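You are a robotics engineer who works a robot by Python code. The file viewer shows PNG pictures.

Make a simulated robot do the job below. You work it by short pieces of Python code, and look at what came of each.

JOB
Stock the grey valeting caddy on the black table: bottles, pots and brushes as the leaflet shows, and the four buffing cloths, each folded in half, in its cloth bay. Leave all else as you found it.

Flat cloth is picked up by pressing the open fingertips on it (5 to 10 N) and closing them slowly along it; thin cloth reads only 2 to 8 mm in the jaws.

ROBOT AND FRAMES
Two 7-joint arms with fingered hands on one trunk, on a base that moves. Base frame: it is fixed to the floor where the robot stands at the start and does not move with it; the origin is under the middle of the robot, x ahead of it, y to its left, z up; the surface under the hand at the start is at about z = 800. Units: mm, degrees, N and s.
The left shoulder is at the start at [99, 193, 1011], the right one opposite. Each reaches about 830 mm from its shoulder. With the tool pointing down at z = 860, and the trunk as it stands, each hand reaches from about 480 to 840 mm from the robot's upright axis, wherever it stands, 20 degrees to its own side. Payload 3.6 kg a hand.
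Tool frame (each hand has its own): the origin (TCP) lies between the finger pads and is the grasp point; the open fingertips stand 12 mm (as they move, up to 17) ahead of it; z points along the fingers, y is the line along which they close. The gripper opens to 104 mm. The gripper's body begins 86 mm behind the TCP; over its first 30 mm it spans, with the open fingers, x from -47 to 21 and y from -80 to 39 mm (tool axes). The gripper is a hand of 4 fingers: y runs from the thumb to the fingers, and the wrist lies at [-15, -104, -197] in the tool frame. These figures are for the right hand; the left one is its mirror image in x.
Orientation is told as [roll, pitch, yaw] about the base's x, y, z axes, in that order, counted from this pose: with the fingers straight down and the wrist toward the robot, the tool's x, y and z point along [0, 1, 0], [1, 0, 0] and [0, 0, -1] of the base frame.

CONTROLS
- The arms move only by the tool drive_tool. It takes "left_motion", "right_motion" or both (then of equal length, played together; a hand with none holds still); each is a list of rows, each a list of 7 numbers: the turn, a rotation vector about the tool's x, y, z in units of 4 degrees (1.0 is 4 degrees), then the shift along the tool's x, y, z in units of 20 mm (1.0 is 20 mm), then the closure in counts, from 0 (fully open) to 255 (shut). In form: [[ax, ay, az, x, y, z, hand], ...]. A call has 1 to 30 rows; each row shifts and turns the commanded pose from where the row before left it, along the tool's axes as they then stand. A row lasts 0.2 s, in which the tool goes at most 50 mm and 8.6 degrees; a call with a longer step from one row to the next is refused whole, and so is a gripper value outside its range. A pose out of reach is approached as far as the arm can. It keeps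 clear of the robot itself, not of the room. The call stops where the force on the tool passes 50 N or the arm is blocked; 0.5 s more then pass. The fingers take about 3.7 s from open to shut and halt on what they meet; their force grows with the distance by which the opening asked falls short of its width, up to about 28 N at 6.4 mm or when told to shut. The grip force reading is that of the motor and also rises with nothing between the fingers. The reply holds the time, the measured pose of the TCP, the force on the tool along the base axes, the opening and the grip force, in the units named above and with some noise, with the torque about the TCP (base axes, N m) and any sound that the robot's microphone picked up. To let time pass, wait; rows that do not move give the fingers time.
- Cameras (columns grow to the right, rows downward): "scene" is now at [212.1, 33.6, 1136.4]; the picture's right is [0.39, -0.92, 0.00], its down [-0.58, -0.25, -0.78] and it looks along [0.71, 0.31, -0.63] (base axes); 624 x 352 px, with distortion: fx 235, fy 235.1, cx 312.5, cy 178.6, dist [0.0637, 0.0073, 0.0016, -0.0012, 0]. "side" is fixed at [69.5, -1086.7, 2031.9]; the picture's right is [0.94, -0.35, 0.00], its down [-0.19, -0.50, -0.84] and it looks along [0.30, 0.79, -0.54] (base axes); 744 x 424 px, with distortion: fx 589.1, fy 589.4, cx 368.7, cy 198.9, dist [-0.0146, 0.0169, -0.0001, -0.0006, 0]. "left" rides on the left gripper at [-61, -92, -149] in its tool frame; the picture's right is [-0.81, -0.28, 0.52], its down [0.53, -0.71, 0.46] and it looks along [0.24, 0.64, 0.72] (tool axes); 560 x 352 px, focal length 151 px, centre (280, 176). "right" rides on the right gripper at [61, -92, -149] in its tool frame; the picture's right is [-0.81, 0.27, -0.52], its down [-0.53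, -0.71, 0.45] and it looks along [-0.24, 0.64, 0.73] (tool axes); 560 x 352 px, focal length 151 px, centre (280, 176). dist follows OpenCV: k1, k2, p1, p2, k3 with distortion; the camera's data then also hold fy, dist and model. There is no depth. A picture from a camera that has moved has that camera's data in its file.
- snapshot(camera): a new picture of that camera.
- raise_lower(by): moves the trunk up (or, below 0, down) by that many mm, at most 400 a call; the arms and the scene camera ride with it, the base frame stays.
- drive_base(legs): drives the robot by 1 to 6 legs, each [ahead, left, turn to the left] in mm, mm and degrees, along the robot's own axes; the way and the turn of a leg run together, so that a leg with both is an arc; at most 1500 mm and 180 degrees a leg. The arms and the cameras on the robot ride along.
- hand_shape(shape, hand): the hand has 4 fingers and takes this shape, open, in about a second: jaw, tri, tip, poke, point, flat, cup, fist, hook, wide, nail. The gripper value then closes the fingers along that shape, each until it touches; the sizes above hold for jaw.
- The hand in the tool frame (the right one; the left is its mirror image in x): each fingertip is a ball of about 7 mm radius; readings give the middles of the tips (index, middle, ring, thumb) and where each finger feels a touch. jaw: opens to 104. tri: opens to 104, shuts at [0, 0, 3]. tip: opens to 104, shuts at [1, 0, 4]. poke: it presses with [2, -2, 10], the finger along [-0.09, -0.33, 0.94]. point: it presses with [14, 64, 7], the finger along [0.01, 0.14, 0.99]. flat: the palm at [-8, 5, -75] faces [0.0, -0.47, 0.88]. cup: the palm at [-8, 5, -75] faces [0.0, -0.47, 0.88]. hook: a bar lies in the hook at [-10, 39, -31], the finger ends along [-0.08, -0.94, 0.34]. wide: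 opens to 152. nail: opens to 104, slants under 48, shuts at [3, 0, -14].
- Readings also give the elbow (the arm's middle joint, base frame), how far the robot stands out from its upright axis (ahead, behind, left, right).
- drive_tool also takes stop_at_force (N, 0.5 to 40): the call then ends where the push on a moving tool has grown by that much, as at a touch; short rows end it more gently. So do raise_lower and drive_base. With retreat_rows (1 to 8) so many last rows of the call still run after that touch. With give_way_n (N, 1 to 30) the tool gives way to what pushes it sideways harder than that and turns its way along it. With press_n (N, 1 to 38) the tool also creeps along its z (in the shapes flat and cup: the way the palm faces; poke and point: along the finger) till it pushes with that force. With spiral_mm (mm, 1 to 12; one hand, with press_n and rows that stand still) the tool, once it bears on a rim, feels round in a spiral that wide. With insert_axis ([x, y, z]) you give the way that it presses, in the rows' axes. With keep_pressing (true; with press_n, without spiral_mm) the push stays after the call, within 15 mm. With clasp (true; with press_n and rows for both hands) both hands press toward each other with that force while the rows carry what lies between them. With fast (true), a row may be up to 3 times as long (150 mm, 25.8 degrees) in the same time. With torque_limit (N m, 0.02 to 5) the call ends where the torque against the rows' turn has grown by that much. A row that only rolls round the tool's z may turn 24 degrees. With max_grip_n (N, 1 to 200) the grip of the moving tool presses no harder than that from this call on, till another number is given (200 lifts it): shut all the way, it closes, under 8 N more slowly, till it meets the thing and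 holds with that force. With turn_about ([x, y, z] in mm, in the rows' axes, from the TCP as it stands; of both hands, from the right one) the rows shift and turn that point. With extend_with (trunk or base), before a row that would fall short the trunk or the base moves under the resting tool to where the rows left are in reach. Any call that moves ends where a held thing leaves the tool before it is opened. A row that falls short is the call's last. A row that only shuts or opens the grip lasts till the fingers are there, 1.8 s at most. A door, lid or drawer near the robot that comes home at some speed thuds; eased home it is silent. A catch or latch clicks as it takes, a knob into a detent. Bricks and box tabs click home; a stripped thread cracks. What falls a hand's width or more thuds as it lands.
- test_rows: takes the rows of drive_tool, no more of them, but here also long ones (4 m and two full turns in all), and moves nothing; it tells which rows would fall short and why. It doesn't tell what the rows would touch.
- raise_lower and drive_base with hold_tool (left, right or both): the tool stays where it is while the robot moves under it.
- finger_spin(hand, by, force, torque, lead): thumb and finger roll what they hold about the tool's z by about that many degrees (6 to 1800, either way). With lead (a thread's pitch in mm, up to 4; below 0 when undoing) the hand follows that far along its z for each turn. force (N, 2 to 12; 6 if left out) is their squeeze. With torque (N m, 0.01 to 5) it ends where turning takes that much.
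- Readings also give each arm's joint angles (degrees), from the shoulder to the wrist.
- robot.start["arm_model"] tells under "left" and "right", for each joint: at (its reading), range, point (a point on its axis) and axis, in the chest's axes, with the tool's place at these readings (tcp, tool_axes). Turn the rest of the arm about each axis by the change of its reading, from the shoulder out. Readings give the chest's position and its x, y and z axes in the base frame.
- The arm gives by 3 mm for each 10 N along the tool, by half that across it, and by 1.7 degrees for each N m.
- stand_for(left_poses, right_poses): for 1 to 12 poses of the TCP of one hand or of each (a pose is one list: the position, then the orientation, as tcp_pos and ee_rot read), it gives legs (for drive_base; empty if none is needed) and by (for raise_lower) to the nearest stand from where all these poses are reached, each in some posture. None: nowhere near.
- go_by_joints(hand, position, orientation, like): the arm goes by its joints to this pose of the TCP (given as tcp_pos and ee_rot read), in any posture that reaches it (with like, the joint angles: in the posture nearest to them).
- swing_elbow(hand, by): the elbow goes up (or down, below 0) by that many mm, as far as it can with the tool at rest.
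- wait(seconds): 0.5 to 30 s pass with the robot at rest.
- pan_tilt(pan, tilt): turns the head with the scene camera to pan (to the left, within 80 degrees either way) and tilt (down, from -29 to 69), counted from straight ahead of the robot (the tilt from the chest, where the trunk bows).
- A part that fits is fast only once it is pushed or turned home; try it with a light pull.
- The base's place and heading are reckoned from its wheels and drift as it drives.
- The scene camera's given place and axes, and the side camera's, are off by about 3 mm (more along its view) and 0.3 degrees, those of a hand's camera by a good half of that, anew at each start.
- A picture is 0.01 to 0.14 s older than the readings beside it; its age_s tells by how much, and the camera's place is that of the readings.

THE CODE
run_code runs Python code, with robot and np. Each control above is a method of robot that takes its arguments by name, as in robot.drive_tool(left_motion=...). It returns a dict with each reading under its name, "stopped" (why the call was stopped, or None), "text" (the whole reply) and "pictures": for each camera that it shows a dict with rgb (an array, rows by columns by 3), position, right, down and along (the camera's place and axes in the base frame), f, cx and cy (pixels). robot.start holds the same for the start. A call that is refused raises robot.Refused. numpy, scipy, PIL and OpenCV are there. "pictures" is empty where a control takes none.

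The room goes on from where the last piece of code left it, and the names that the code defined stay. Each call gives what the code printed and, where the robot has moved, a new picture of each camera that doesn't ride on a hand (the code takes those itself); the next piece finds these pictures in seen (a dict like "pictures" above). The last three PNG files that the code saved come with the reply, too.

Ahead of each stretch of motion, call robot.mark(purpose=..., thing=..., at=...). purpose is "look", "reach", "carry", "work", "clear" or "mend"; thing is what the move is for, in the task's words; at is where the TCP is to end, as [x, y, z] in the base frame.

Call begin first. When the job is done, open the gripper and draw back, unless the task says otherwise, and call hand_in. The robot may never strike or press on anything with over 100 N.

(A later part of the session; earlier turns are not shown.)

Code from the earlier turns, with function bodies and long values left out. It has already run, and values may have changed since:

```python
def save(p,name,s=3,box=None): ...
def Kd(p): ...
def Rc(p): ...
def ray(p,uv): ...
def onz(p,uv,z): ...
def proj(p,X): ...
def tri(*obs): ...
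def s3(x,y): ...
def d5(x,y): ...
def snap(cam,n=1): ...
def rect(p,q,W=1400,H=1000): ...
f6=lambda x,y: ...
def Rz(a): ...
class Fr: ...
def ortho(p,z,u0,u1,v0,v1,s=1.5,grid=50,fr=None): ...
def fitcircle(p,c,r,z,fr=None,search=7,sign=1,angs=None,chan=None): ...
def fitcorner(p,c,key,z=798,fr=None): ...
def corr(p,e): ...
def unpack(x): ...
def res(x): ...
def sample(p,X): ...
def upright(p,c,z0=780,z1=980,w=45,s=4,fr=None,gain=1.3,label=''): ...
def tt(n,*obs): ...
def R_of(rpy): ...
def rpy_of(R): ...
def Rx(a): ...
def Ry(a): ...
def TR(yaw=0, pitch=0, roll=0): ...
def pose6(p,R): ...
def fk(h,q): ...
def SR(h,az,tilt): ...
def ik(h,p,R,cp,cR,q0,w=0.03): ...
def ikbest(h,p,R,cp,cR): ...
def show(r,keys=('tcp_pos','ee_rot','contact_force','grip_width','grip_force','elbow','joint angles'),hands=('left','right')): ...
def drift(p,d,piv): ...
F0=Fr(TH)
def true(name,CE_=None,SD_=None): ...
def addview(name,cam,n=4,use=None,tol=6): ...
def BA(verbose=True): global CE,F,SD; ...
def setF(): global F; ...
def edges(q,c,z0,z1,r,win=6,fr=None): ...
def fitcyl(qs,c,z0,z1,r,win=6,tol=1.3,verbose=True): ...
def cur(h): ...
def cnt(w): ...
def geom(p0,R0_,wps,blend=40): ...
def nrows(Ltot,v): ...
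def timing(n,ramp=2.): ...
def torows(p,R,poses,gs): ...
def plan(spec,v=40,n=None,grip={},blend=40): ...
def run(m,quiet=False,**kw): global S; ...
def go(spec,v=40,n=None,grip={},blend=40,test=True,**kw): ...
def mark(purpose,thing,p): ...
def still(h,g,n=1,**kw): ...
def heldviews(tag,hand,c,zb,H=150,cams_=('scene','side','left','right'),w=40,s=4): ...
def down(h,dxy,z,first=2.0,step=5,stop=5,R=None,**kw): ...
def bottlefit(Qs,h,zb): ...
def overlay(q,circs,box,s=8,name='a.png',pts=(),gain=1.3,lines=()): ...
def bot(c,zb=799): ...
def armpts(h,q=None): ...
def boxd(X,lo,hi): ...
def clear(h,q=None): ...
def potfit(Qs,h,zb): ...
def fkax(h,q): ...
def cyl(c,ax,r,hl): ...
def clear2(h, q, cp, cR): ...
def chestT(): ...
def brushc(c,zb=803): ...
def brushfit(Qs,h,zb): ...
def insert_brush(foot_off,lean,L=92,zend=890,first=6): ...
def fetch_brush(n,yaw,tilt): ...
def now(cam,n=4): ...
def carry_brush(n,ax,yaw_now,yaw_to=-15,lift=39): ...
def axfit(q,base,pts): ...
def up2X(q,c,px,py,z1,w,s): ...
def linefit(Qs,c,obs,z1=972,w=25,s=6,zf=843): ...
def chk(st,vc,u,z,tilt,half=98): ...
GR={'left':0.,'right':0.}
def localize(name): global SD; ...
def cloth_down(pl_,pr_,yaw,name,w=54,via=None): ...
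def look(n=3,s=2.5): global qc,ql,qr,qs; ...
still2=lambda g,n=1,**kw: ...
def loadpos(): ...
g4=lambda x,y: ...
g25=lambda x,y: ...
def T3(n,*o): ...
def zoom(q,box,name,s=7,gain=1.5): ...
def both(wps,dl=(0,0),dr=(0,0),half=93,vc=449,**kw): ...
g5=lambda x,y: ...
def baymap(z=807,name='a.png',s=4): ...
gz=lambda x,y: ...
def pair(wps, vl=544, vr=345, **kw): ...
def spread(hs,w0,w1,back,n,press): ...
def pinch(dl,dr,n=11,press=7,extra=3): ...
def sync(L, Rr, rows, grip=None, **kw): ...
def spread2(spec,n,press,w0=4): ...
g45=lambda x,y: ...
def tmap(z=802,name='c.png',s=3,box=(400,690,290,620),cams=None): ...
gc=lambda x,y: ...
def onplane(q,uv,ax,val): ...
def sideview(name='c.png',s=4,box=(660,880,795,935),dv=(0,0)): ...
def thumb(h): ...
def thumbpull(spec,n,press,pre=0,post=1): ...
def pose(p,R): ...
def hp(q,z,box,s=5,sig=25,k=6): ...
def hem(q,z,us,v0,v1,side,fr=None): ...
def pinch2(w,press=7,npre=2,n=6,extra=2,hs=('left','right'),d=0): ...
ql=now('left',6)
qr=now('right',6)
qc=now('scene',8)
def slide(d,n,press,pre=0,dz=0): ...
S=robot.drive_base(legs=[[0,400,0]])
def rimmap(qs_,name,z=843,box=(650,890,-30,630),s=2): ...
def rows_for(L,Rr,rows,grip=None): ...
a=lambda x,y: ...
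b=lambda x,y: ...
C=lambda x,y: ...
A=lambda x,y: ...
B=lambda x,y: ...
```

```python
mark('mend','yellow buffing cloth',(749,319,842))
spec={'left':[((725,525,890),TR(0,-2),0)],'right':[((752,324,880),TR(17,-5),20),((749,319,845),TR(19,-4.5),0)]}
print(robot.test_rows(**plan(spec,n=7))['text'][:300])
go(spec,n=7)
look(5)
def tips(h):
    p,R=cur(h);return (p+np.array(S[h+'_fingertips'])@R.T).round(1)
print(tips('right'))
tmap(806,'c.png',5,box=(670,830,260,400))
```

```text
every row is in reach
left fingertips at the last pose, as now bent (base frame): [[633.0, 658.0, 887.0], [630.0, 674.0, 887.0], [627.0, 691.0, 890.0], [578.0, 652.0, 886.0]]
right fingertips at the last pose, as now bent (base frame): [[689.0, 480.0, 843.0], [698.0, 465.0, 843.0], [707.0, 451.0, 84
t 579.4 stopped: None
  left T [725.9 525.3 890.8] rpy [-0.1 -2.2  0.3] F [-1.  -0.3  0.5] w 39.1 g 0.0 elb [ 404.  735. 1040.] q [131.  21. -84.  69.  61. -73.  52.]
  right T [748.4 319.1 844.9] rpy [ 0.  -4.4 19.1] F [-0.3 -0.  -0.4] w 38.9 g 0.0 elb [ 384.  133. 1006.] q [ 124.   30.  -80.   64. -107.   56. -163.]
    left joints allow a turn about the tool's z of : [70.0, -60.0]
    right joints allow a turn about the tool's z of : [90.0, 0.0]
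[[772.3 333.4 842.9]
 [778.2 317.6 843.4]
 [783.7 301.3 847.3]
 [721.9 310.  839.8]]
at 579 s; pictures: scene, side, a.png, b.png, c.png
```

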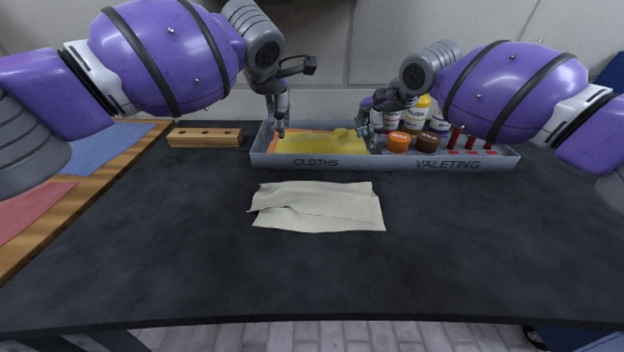

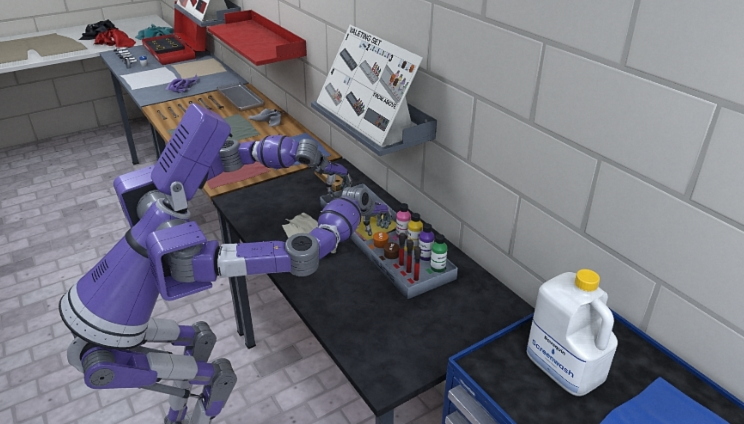

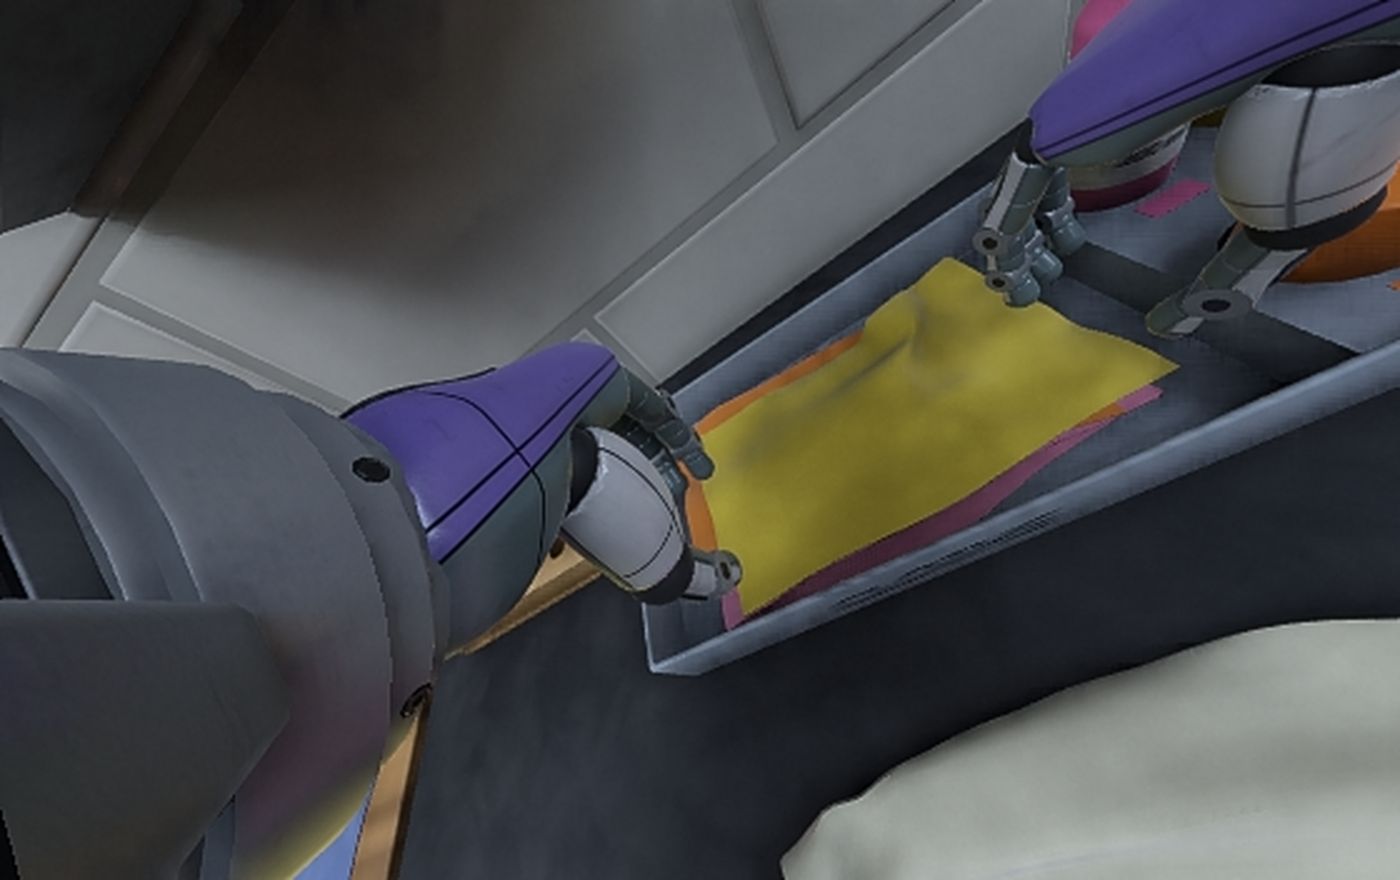

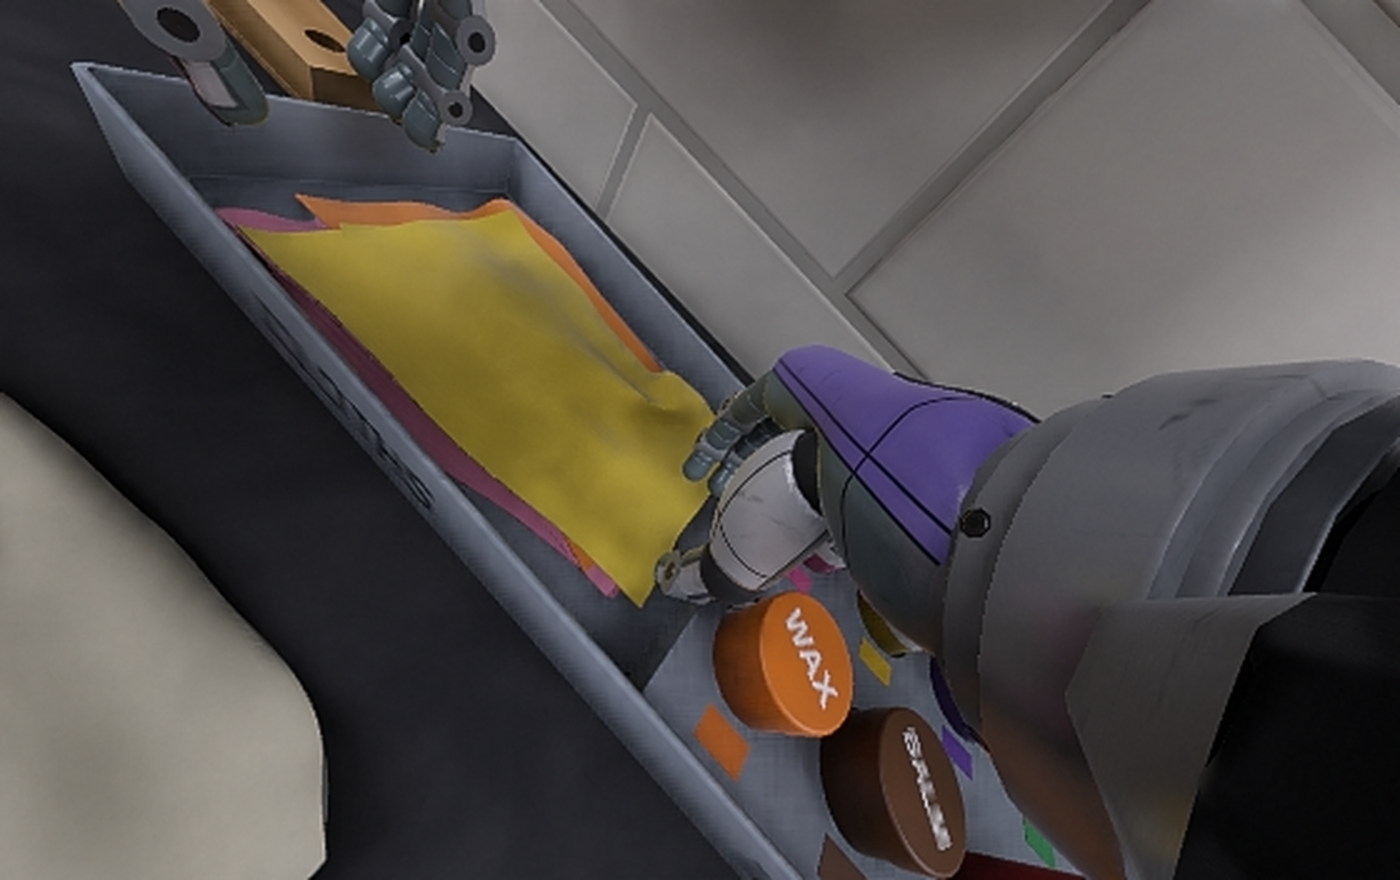

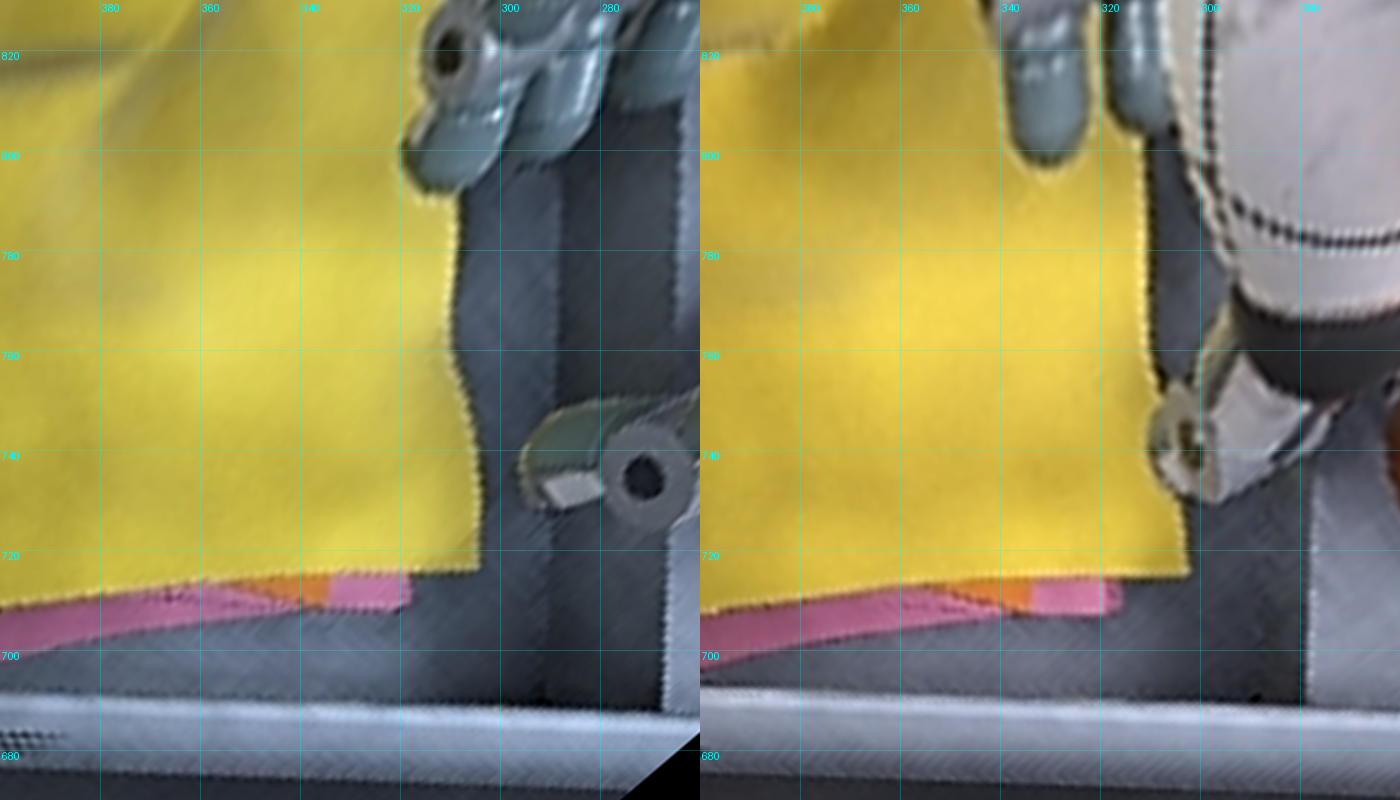

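```python
mark('mend','yellow buffing cloth',(751,319,817))
go({'right':[((751,319,826),TR(19,-4.5),0)]},n=3,quiet=True)
run({'right_motion':torows(*cur('right'),[(np.array((751,319,z)),TR(19,-4.5)) for z in(823,820,818,816,814)],[GR['right']]*5)},stop_at_force=2.5)
print(tips('right'));loadpos()
look(4);zoom(ql,(380,90,520,200),'a.png',9,1.8);zoom(qr,(210,160,320,270),'b.png',9,1.8)
```

```text
t 581.7 stopped: stopped in row 5 (right hand): the force on the tool changed by as much as was asked; the commanded pose now lies on the row's line, as far along as the tool got
  right T [751.3 319.  820.3] rpy [ 0.  -4.5 19. ] F [ 0.4 -0.1  0.9] w 39.1 g 0.1 elb [385. 135. 994.] q [ 122.   30.  -81.   63. -108.   54. -163.]
    right joints allow a turn about the tool's z of : [80.0, 0.0]
    stopped in row 5 (right hand) : the force on the tool changed by as much as was asked; the commanded pose now lies on the row's line, as far along as the tool got
[[775.2 333.2 818.3]
 [781.1 317.4 818.9]
 [786.6 301.1 822.8]
 [724.8 309.9 815.2]]
left load at du 340 dv 170 [[-5.5, 26.9, 3.8], [10.8, 27.7, 3.8], [27.9, 27.6, 1.0], [0.0, -27.9, 3.2]] None
right load at du 48 dv 13 [[5.7, 27.0, 4.1], [-11.2, 27.5, 3.6], [-28.4, 27.7, -0.3], [0.0, -28.3, 2.9]] None
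at 582 s; pictures: scene, side, a.png, b.png
```

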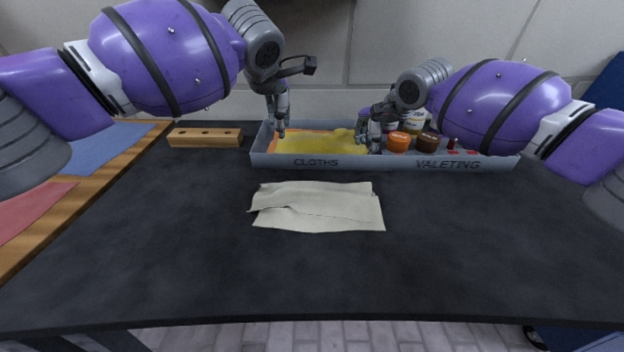

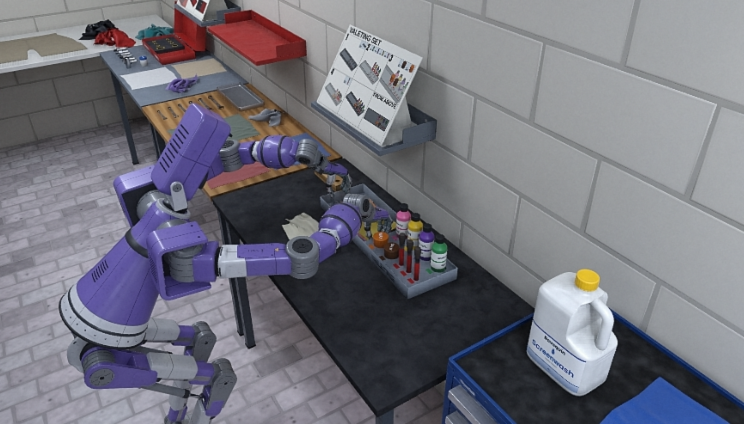

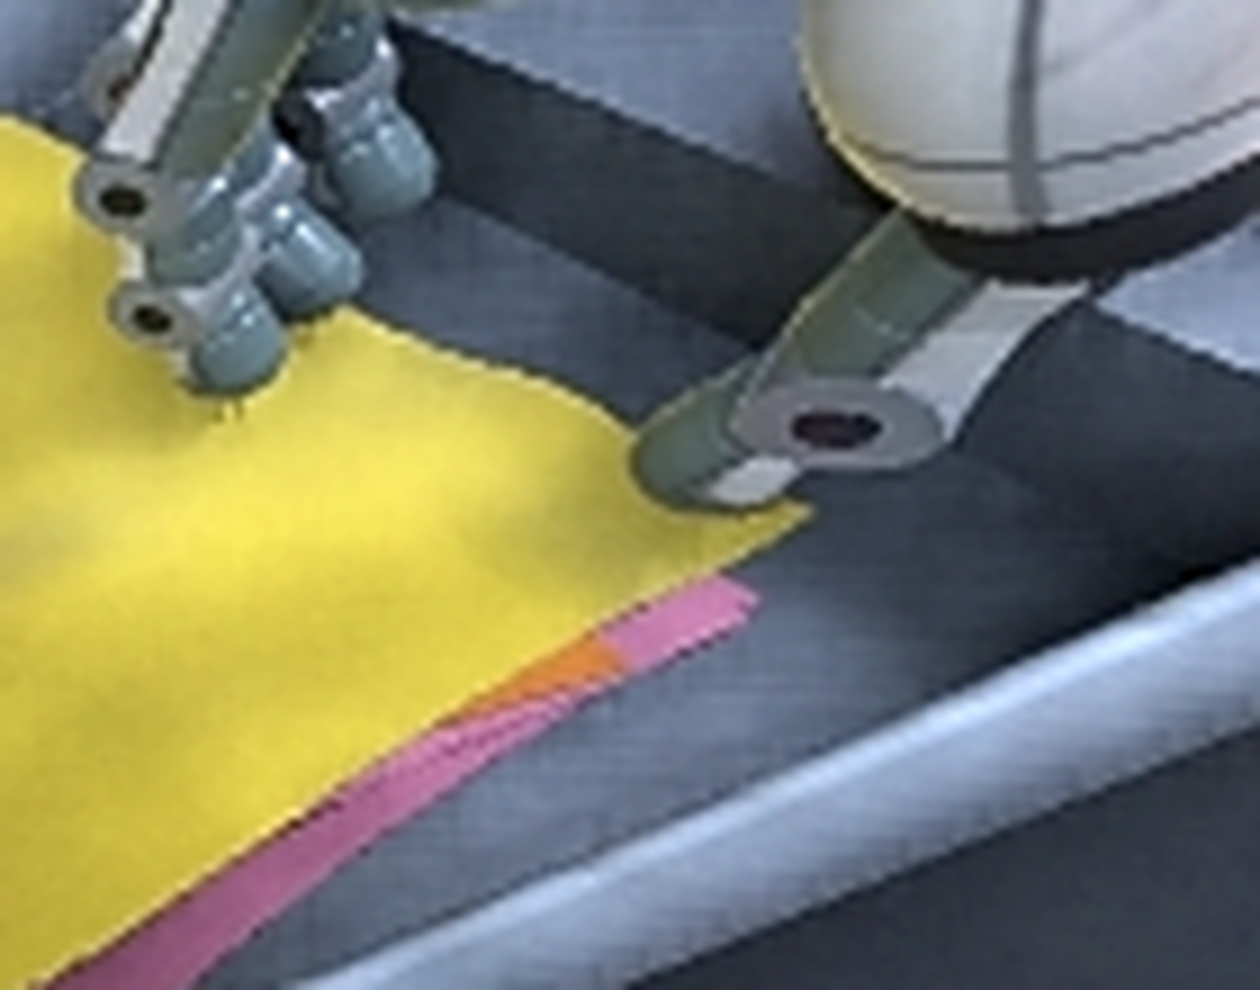

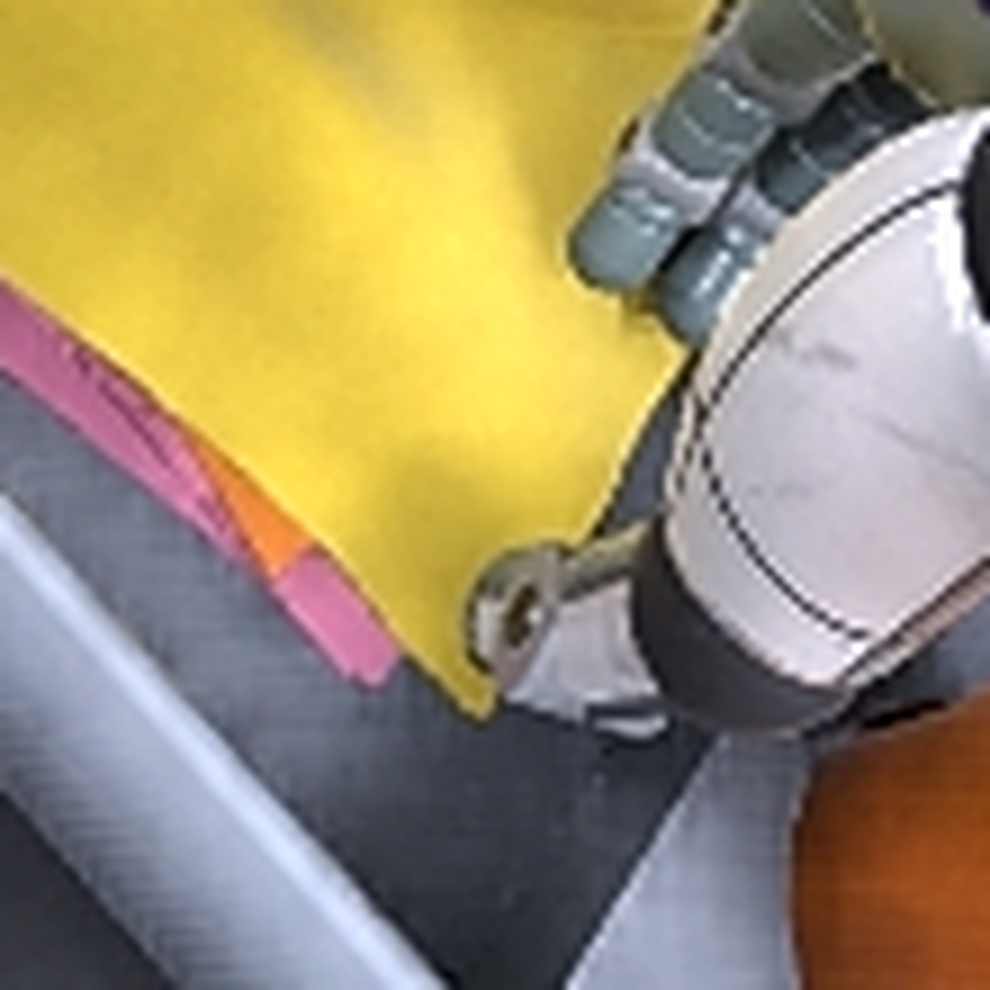

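```python
mark('mend','yellow buffing cloth',(751,321,818))
g=GR['right']
rows=[[0.15,0,0,0,0,0.005,g],[0.15,0,0,0,0,0.005,g],[0,0,0,0,0,0.005,g]]+[[0,0,0,2/20/6,0,0,255.]]*6+[[0,0,0,0,0,0,255.]]*3
from scipy.spatial.transform import Rotation as Ro
print(rpy_of(cur('right')[1]@Ro.from_rotvec(np.radians([1.2,0,0])).as_matrix()))
if rpy_of(cur('right')[1]@Ro.from_rotvec(np.radians([1.2,0,0])).as_matrix())[1]>-4.5:
    rows[0][0]=rows[1][0]=-0.15
print(rows[:2])
run({'right_motion':rows},press_n=6)
print(S['right_fingertips']);print(tips('right'))
look(3);zoom(ql,(380,90,520,200),'a.png',9,1.8);zoom(qr,(210,160,320,270),'b.png',9,1.8);baymap(810,'c.png',2.5)
```

```text
[ 0.  -3.3 19. ]
[[-0.15, 0, 0, 0, 0, 0.005, 156.92307692307693], [-0.15, 0, 0, 0, 0, 0.005, 156.92307692307693]]
t 585.9 stopped: None
  right T [751.5 320.5 818.8] rpy [ 0.2 -5.9 19. ] F [-0.  -0.7  6. ] w 0.0 g 28.0 elb [383. 131. 991.] q [ 121.   30.  -81.   65. -109.   52. -162.]
    left_mean force : [-0.68, -0.36, 0.2]
    right_mean force : [0.27, -0.65, 5.87]
    right_touch : [None, None, [-33.0, -1.8, 1.2], None]
    right joints allow a turn about the tool's z of : [90.0, 0.0]
[[5.7, 1.1, 3.8], [-9.8, -8.8, -0.8], [-28.4, -0.2, 0.6], [-0.3, -9.7, 1.4]]
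[[751.1 326.4 815.2]
 [746.4 308.4 818.7]
 [760.6 293.6 818.1]
 [742.6 317.2 816.4]]
at 588 s; pictures: scene, side, a.png, b.png, c.png
```

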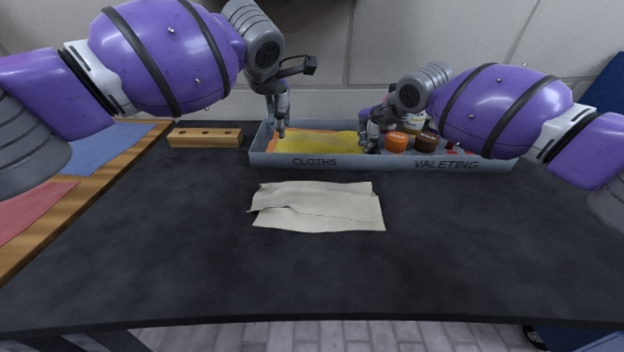

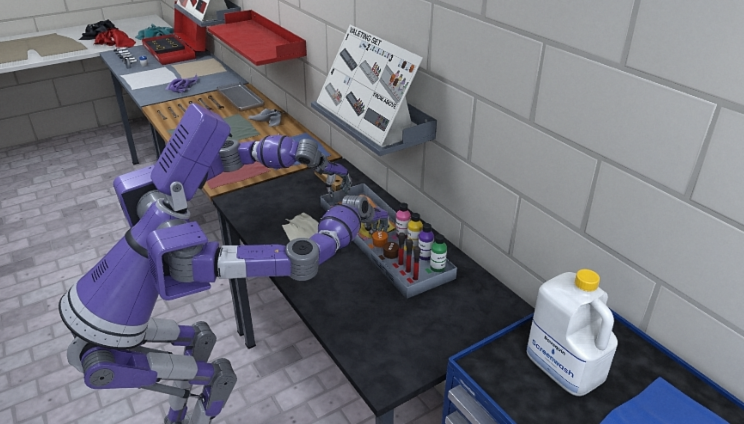

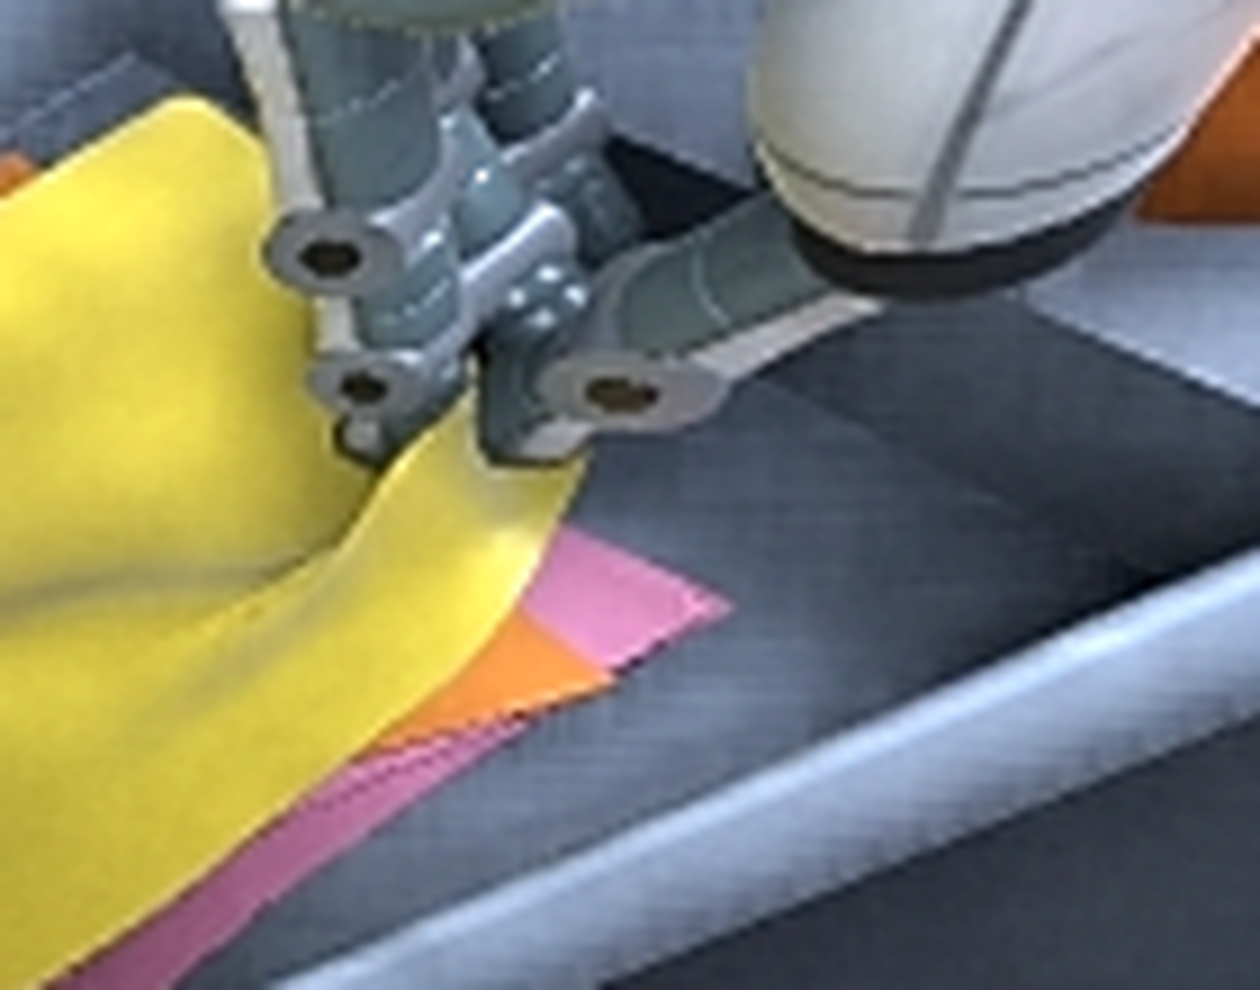

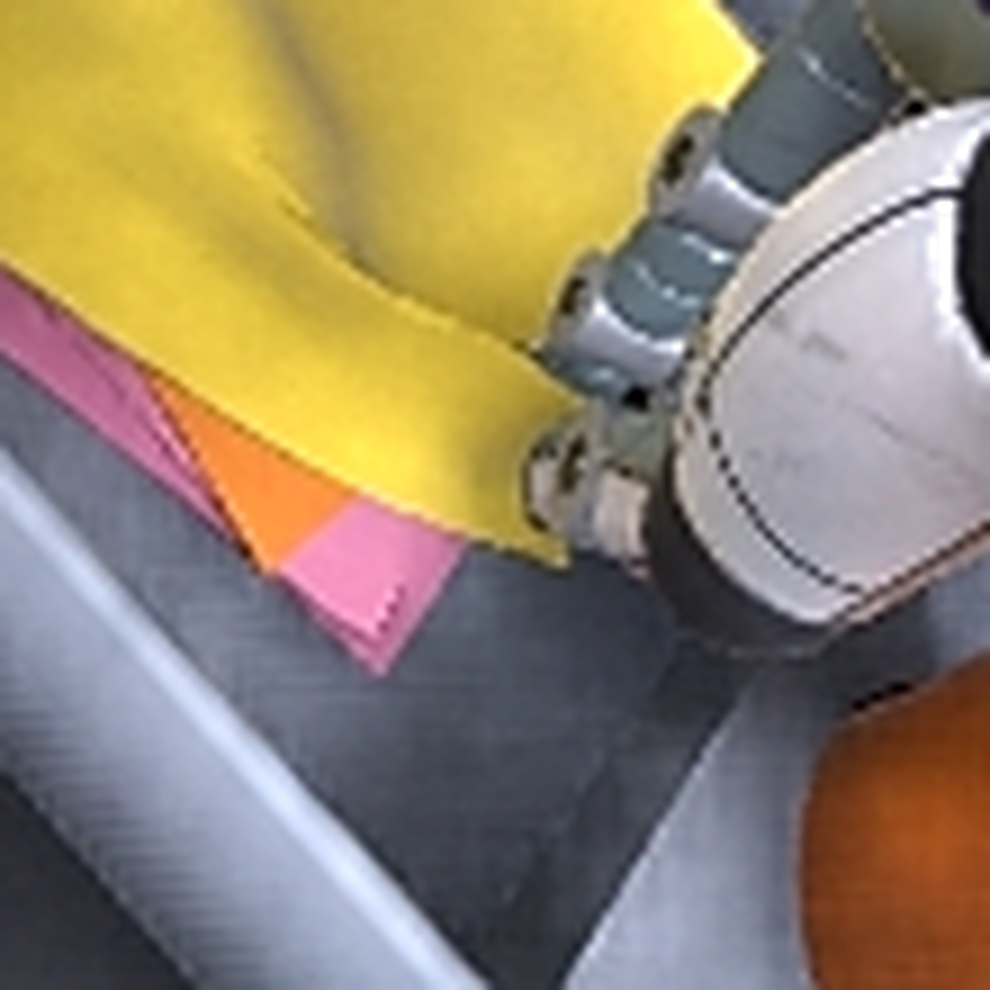

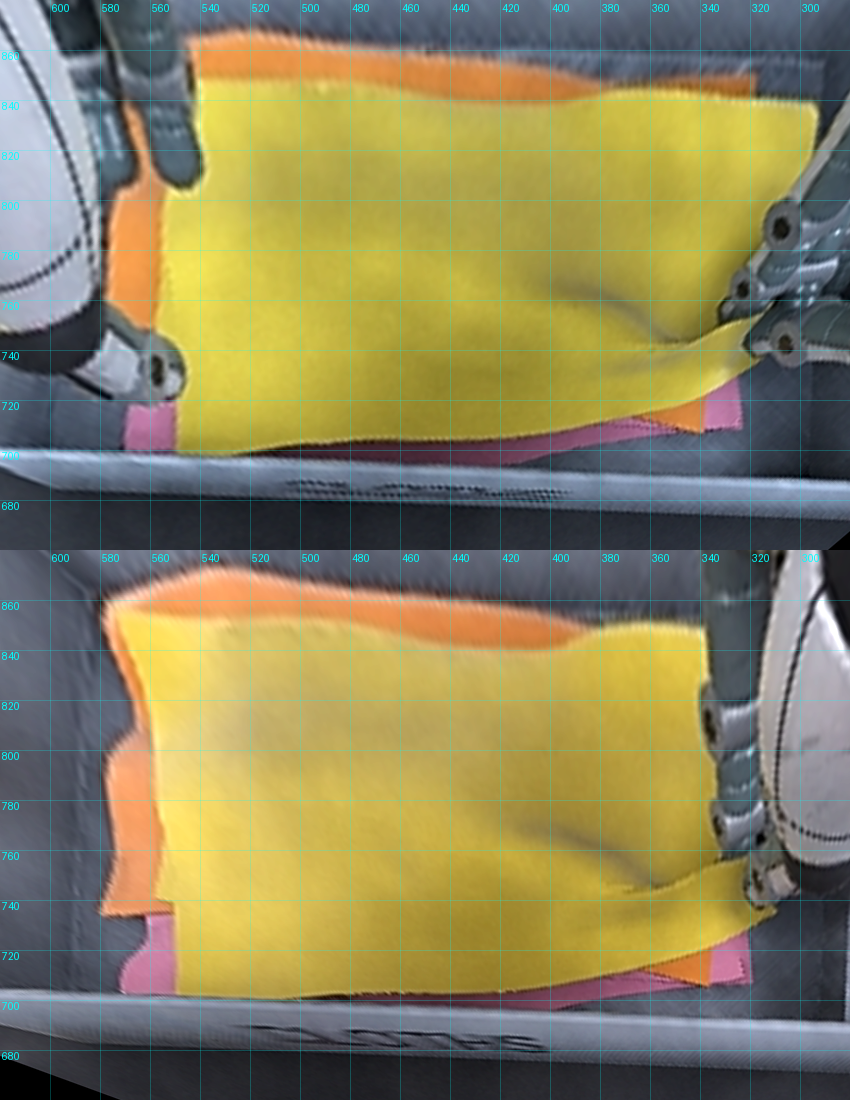

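```python
mark('mend','yellow buffing cloth',(752,340,895))
go({'right':[((751,323,845),TR(17,-5),15),((752,340,895),TR(8,-5),0)]},n=7,grip={'right':255.})
print(S['right_fingertips'])
look(3);baymap(810,'c.png',2.5)
```

```text
t 590.7 stopped: None
  right T [751.  340.9 891. ] rpy [-0.2 -4.8  8.1] F [ 0.  -0.4 -0.5] w 0.0 g 18.8 elb [ 394.  154. 1033.] q [ 130.   26.  -82.   65. -114.   64. -146.]
    right joints allow a turn about the tool's z of : [70.0, -10.0]
[[5.5, 3.2, 4.3], [-9.8, -6.8, 1.2], [-28.4, -0.2, 0.6], [-1.2, -7.4, 1.9]]
at 591 s; pictures: scene, side, a.png, b.png, c.png
```

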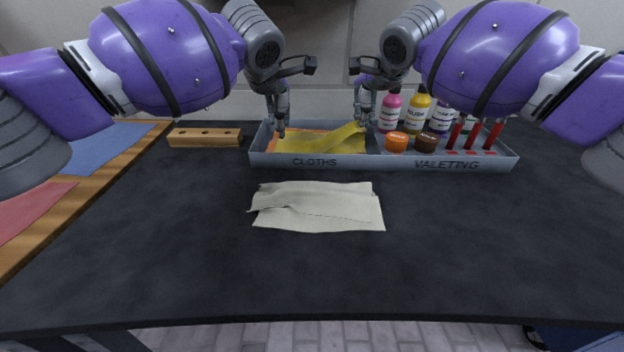

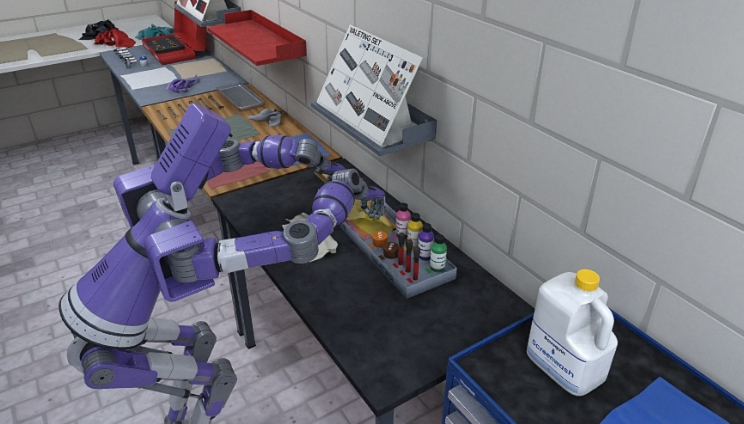

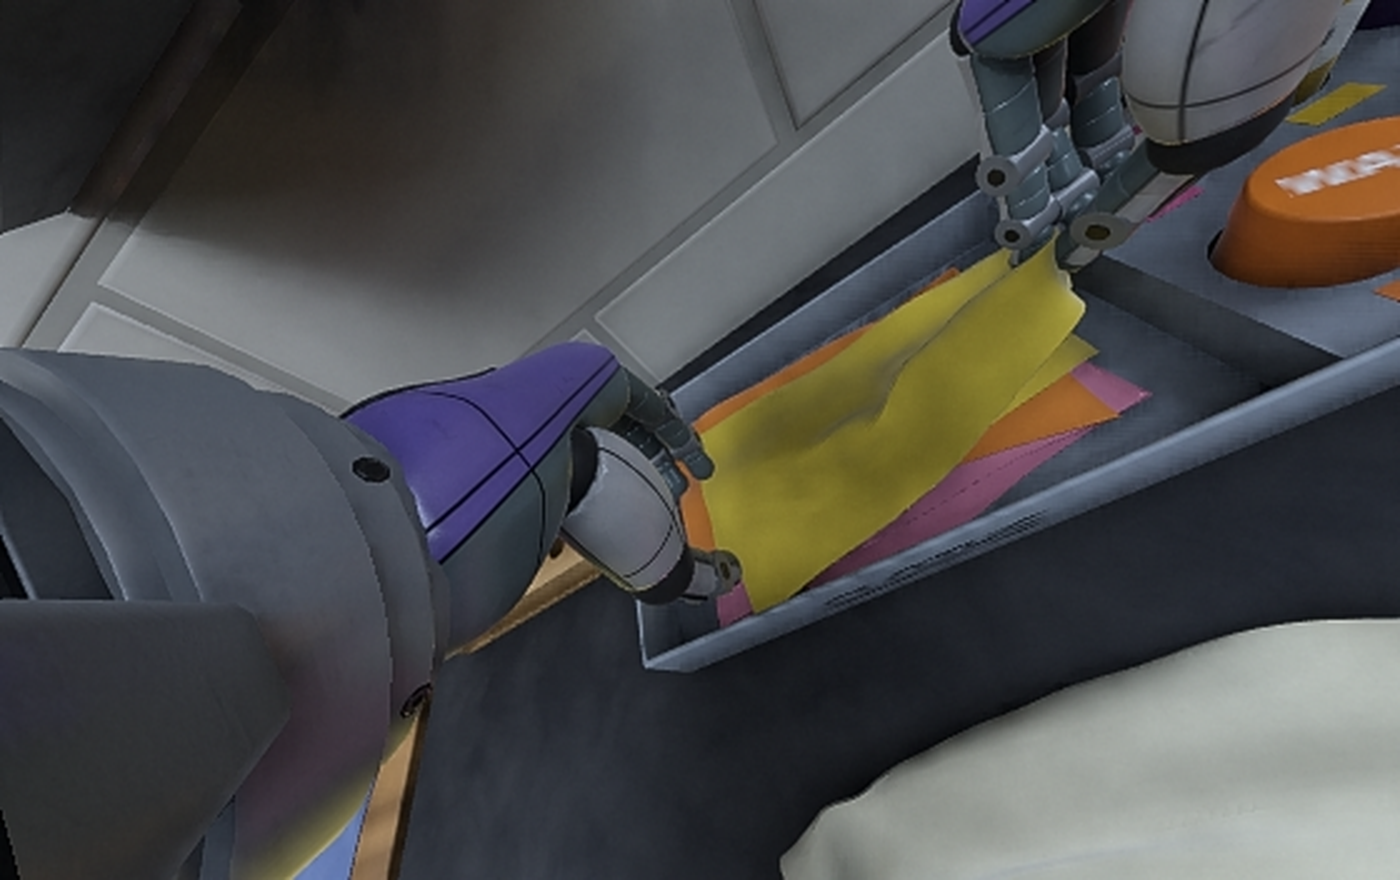

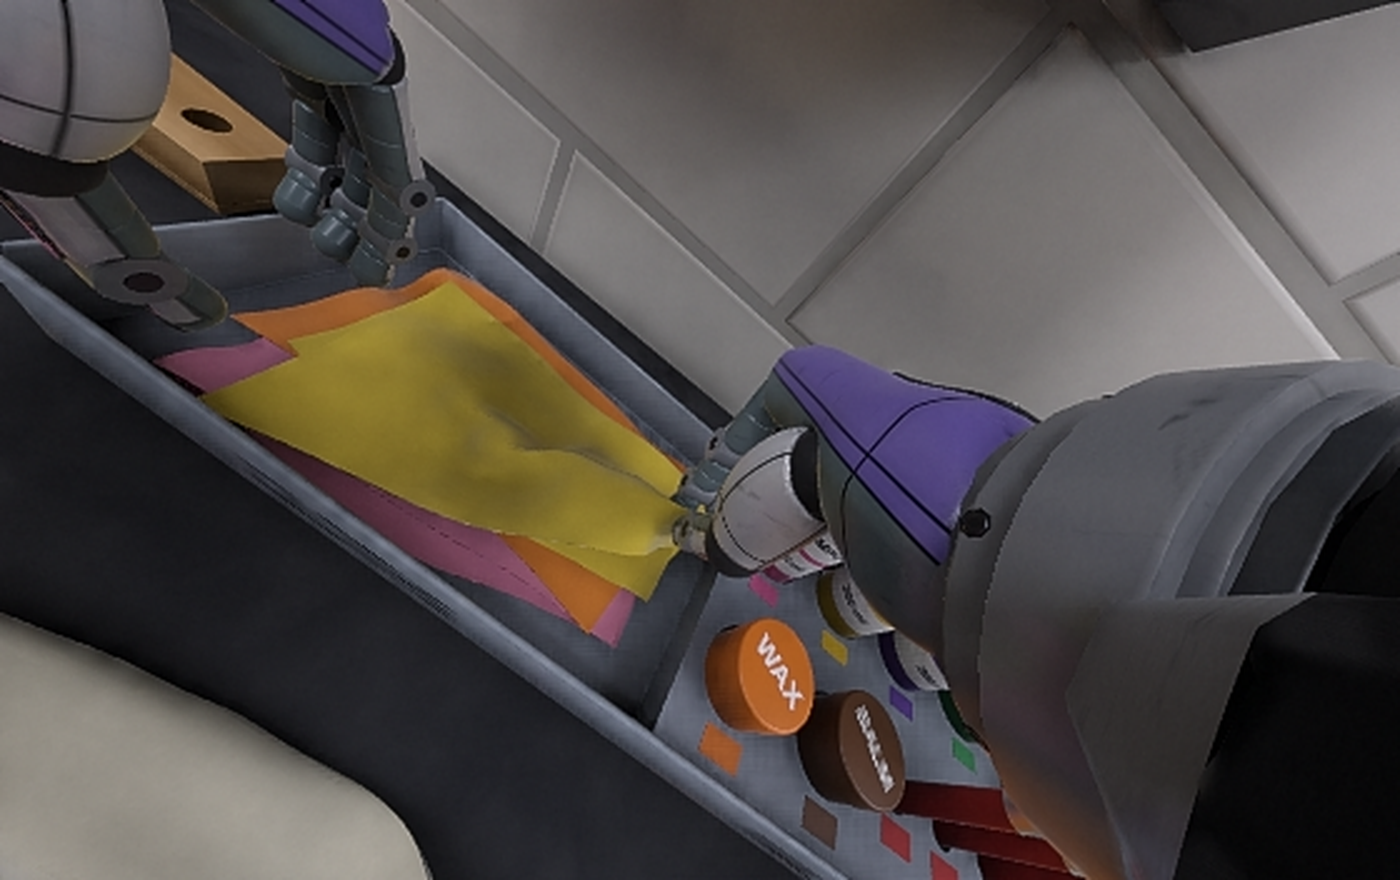

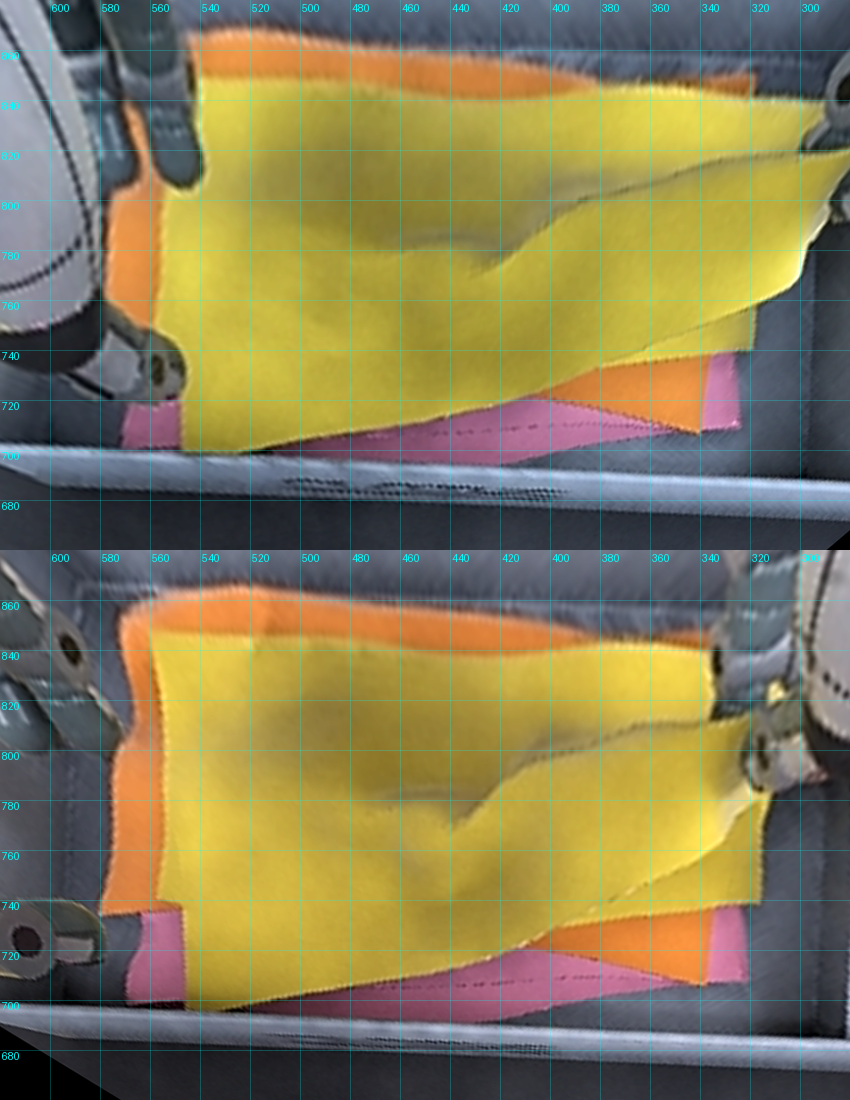

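```python
mark('mend','yellow buffing cloth',(818,342,908))
spec={'left':[((722,512,868),TR(5,0),0)],'right':[((818,342,908),TR(8,-12),0)]}
go(spec,n=6,grip={'right':255.})
look(4);baymap(825,'c.png',2.5);zoom(qc,(245,95,385,170),'b.png',9,1.7)
```

```text
t 592.6 stopped: None
  left T [721.9 511.8 868. ] rpy [ 0.  -0.1  5. ] F [-0.8 -0.1  0.4] w 39.1 g 0.0 elb [ 409.  718. 1032.] q [130.  18. -84.  67.  59. -75.  57.]
  right T [818.9 342.1 907.7] rpy [  0.1 -12.1   8. ] F [ 0.1 -0.2 -0.2] w 0.0 g 28.1 elb [ 409.  210. 1035.] q [ 130.   15.  -80.   41. -113.   53. -158.]
    left joints allow a turn about the tool's z of : [70.0, -50.0]
    right joints allow a turn about the tool's z of : [40.0, 0.0]
at 593 s; pictures: scene, side, a.png, c.png, b.png
```

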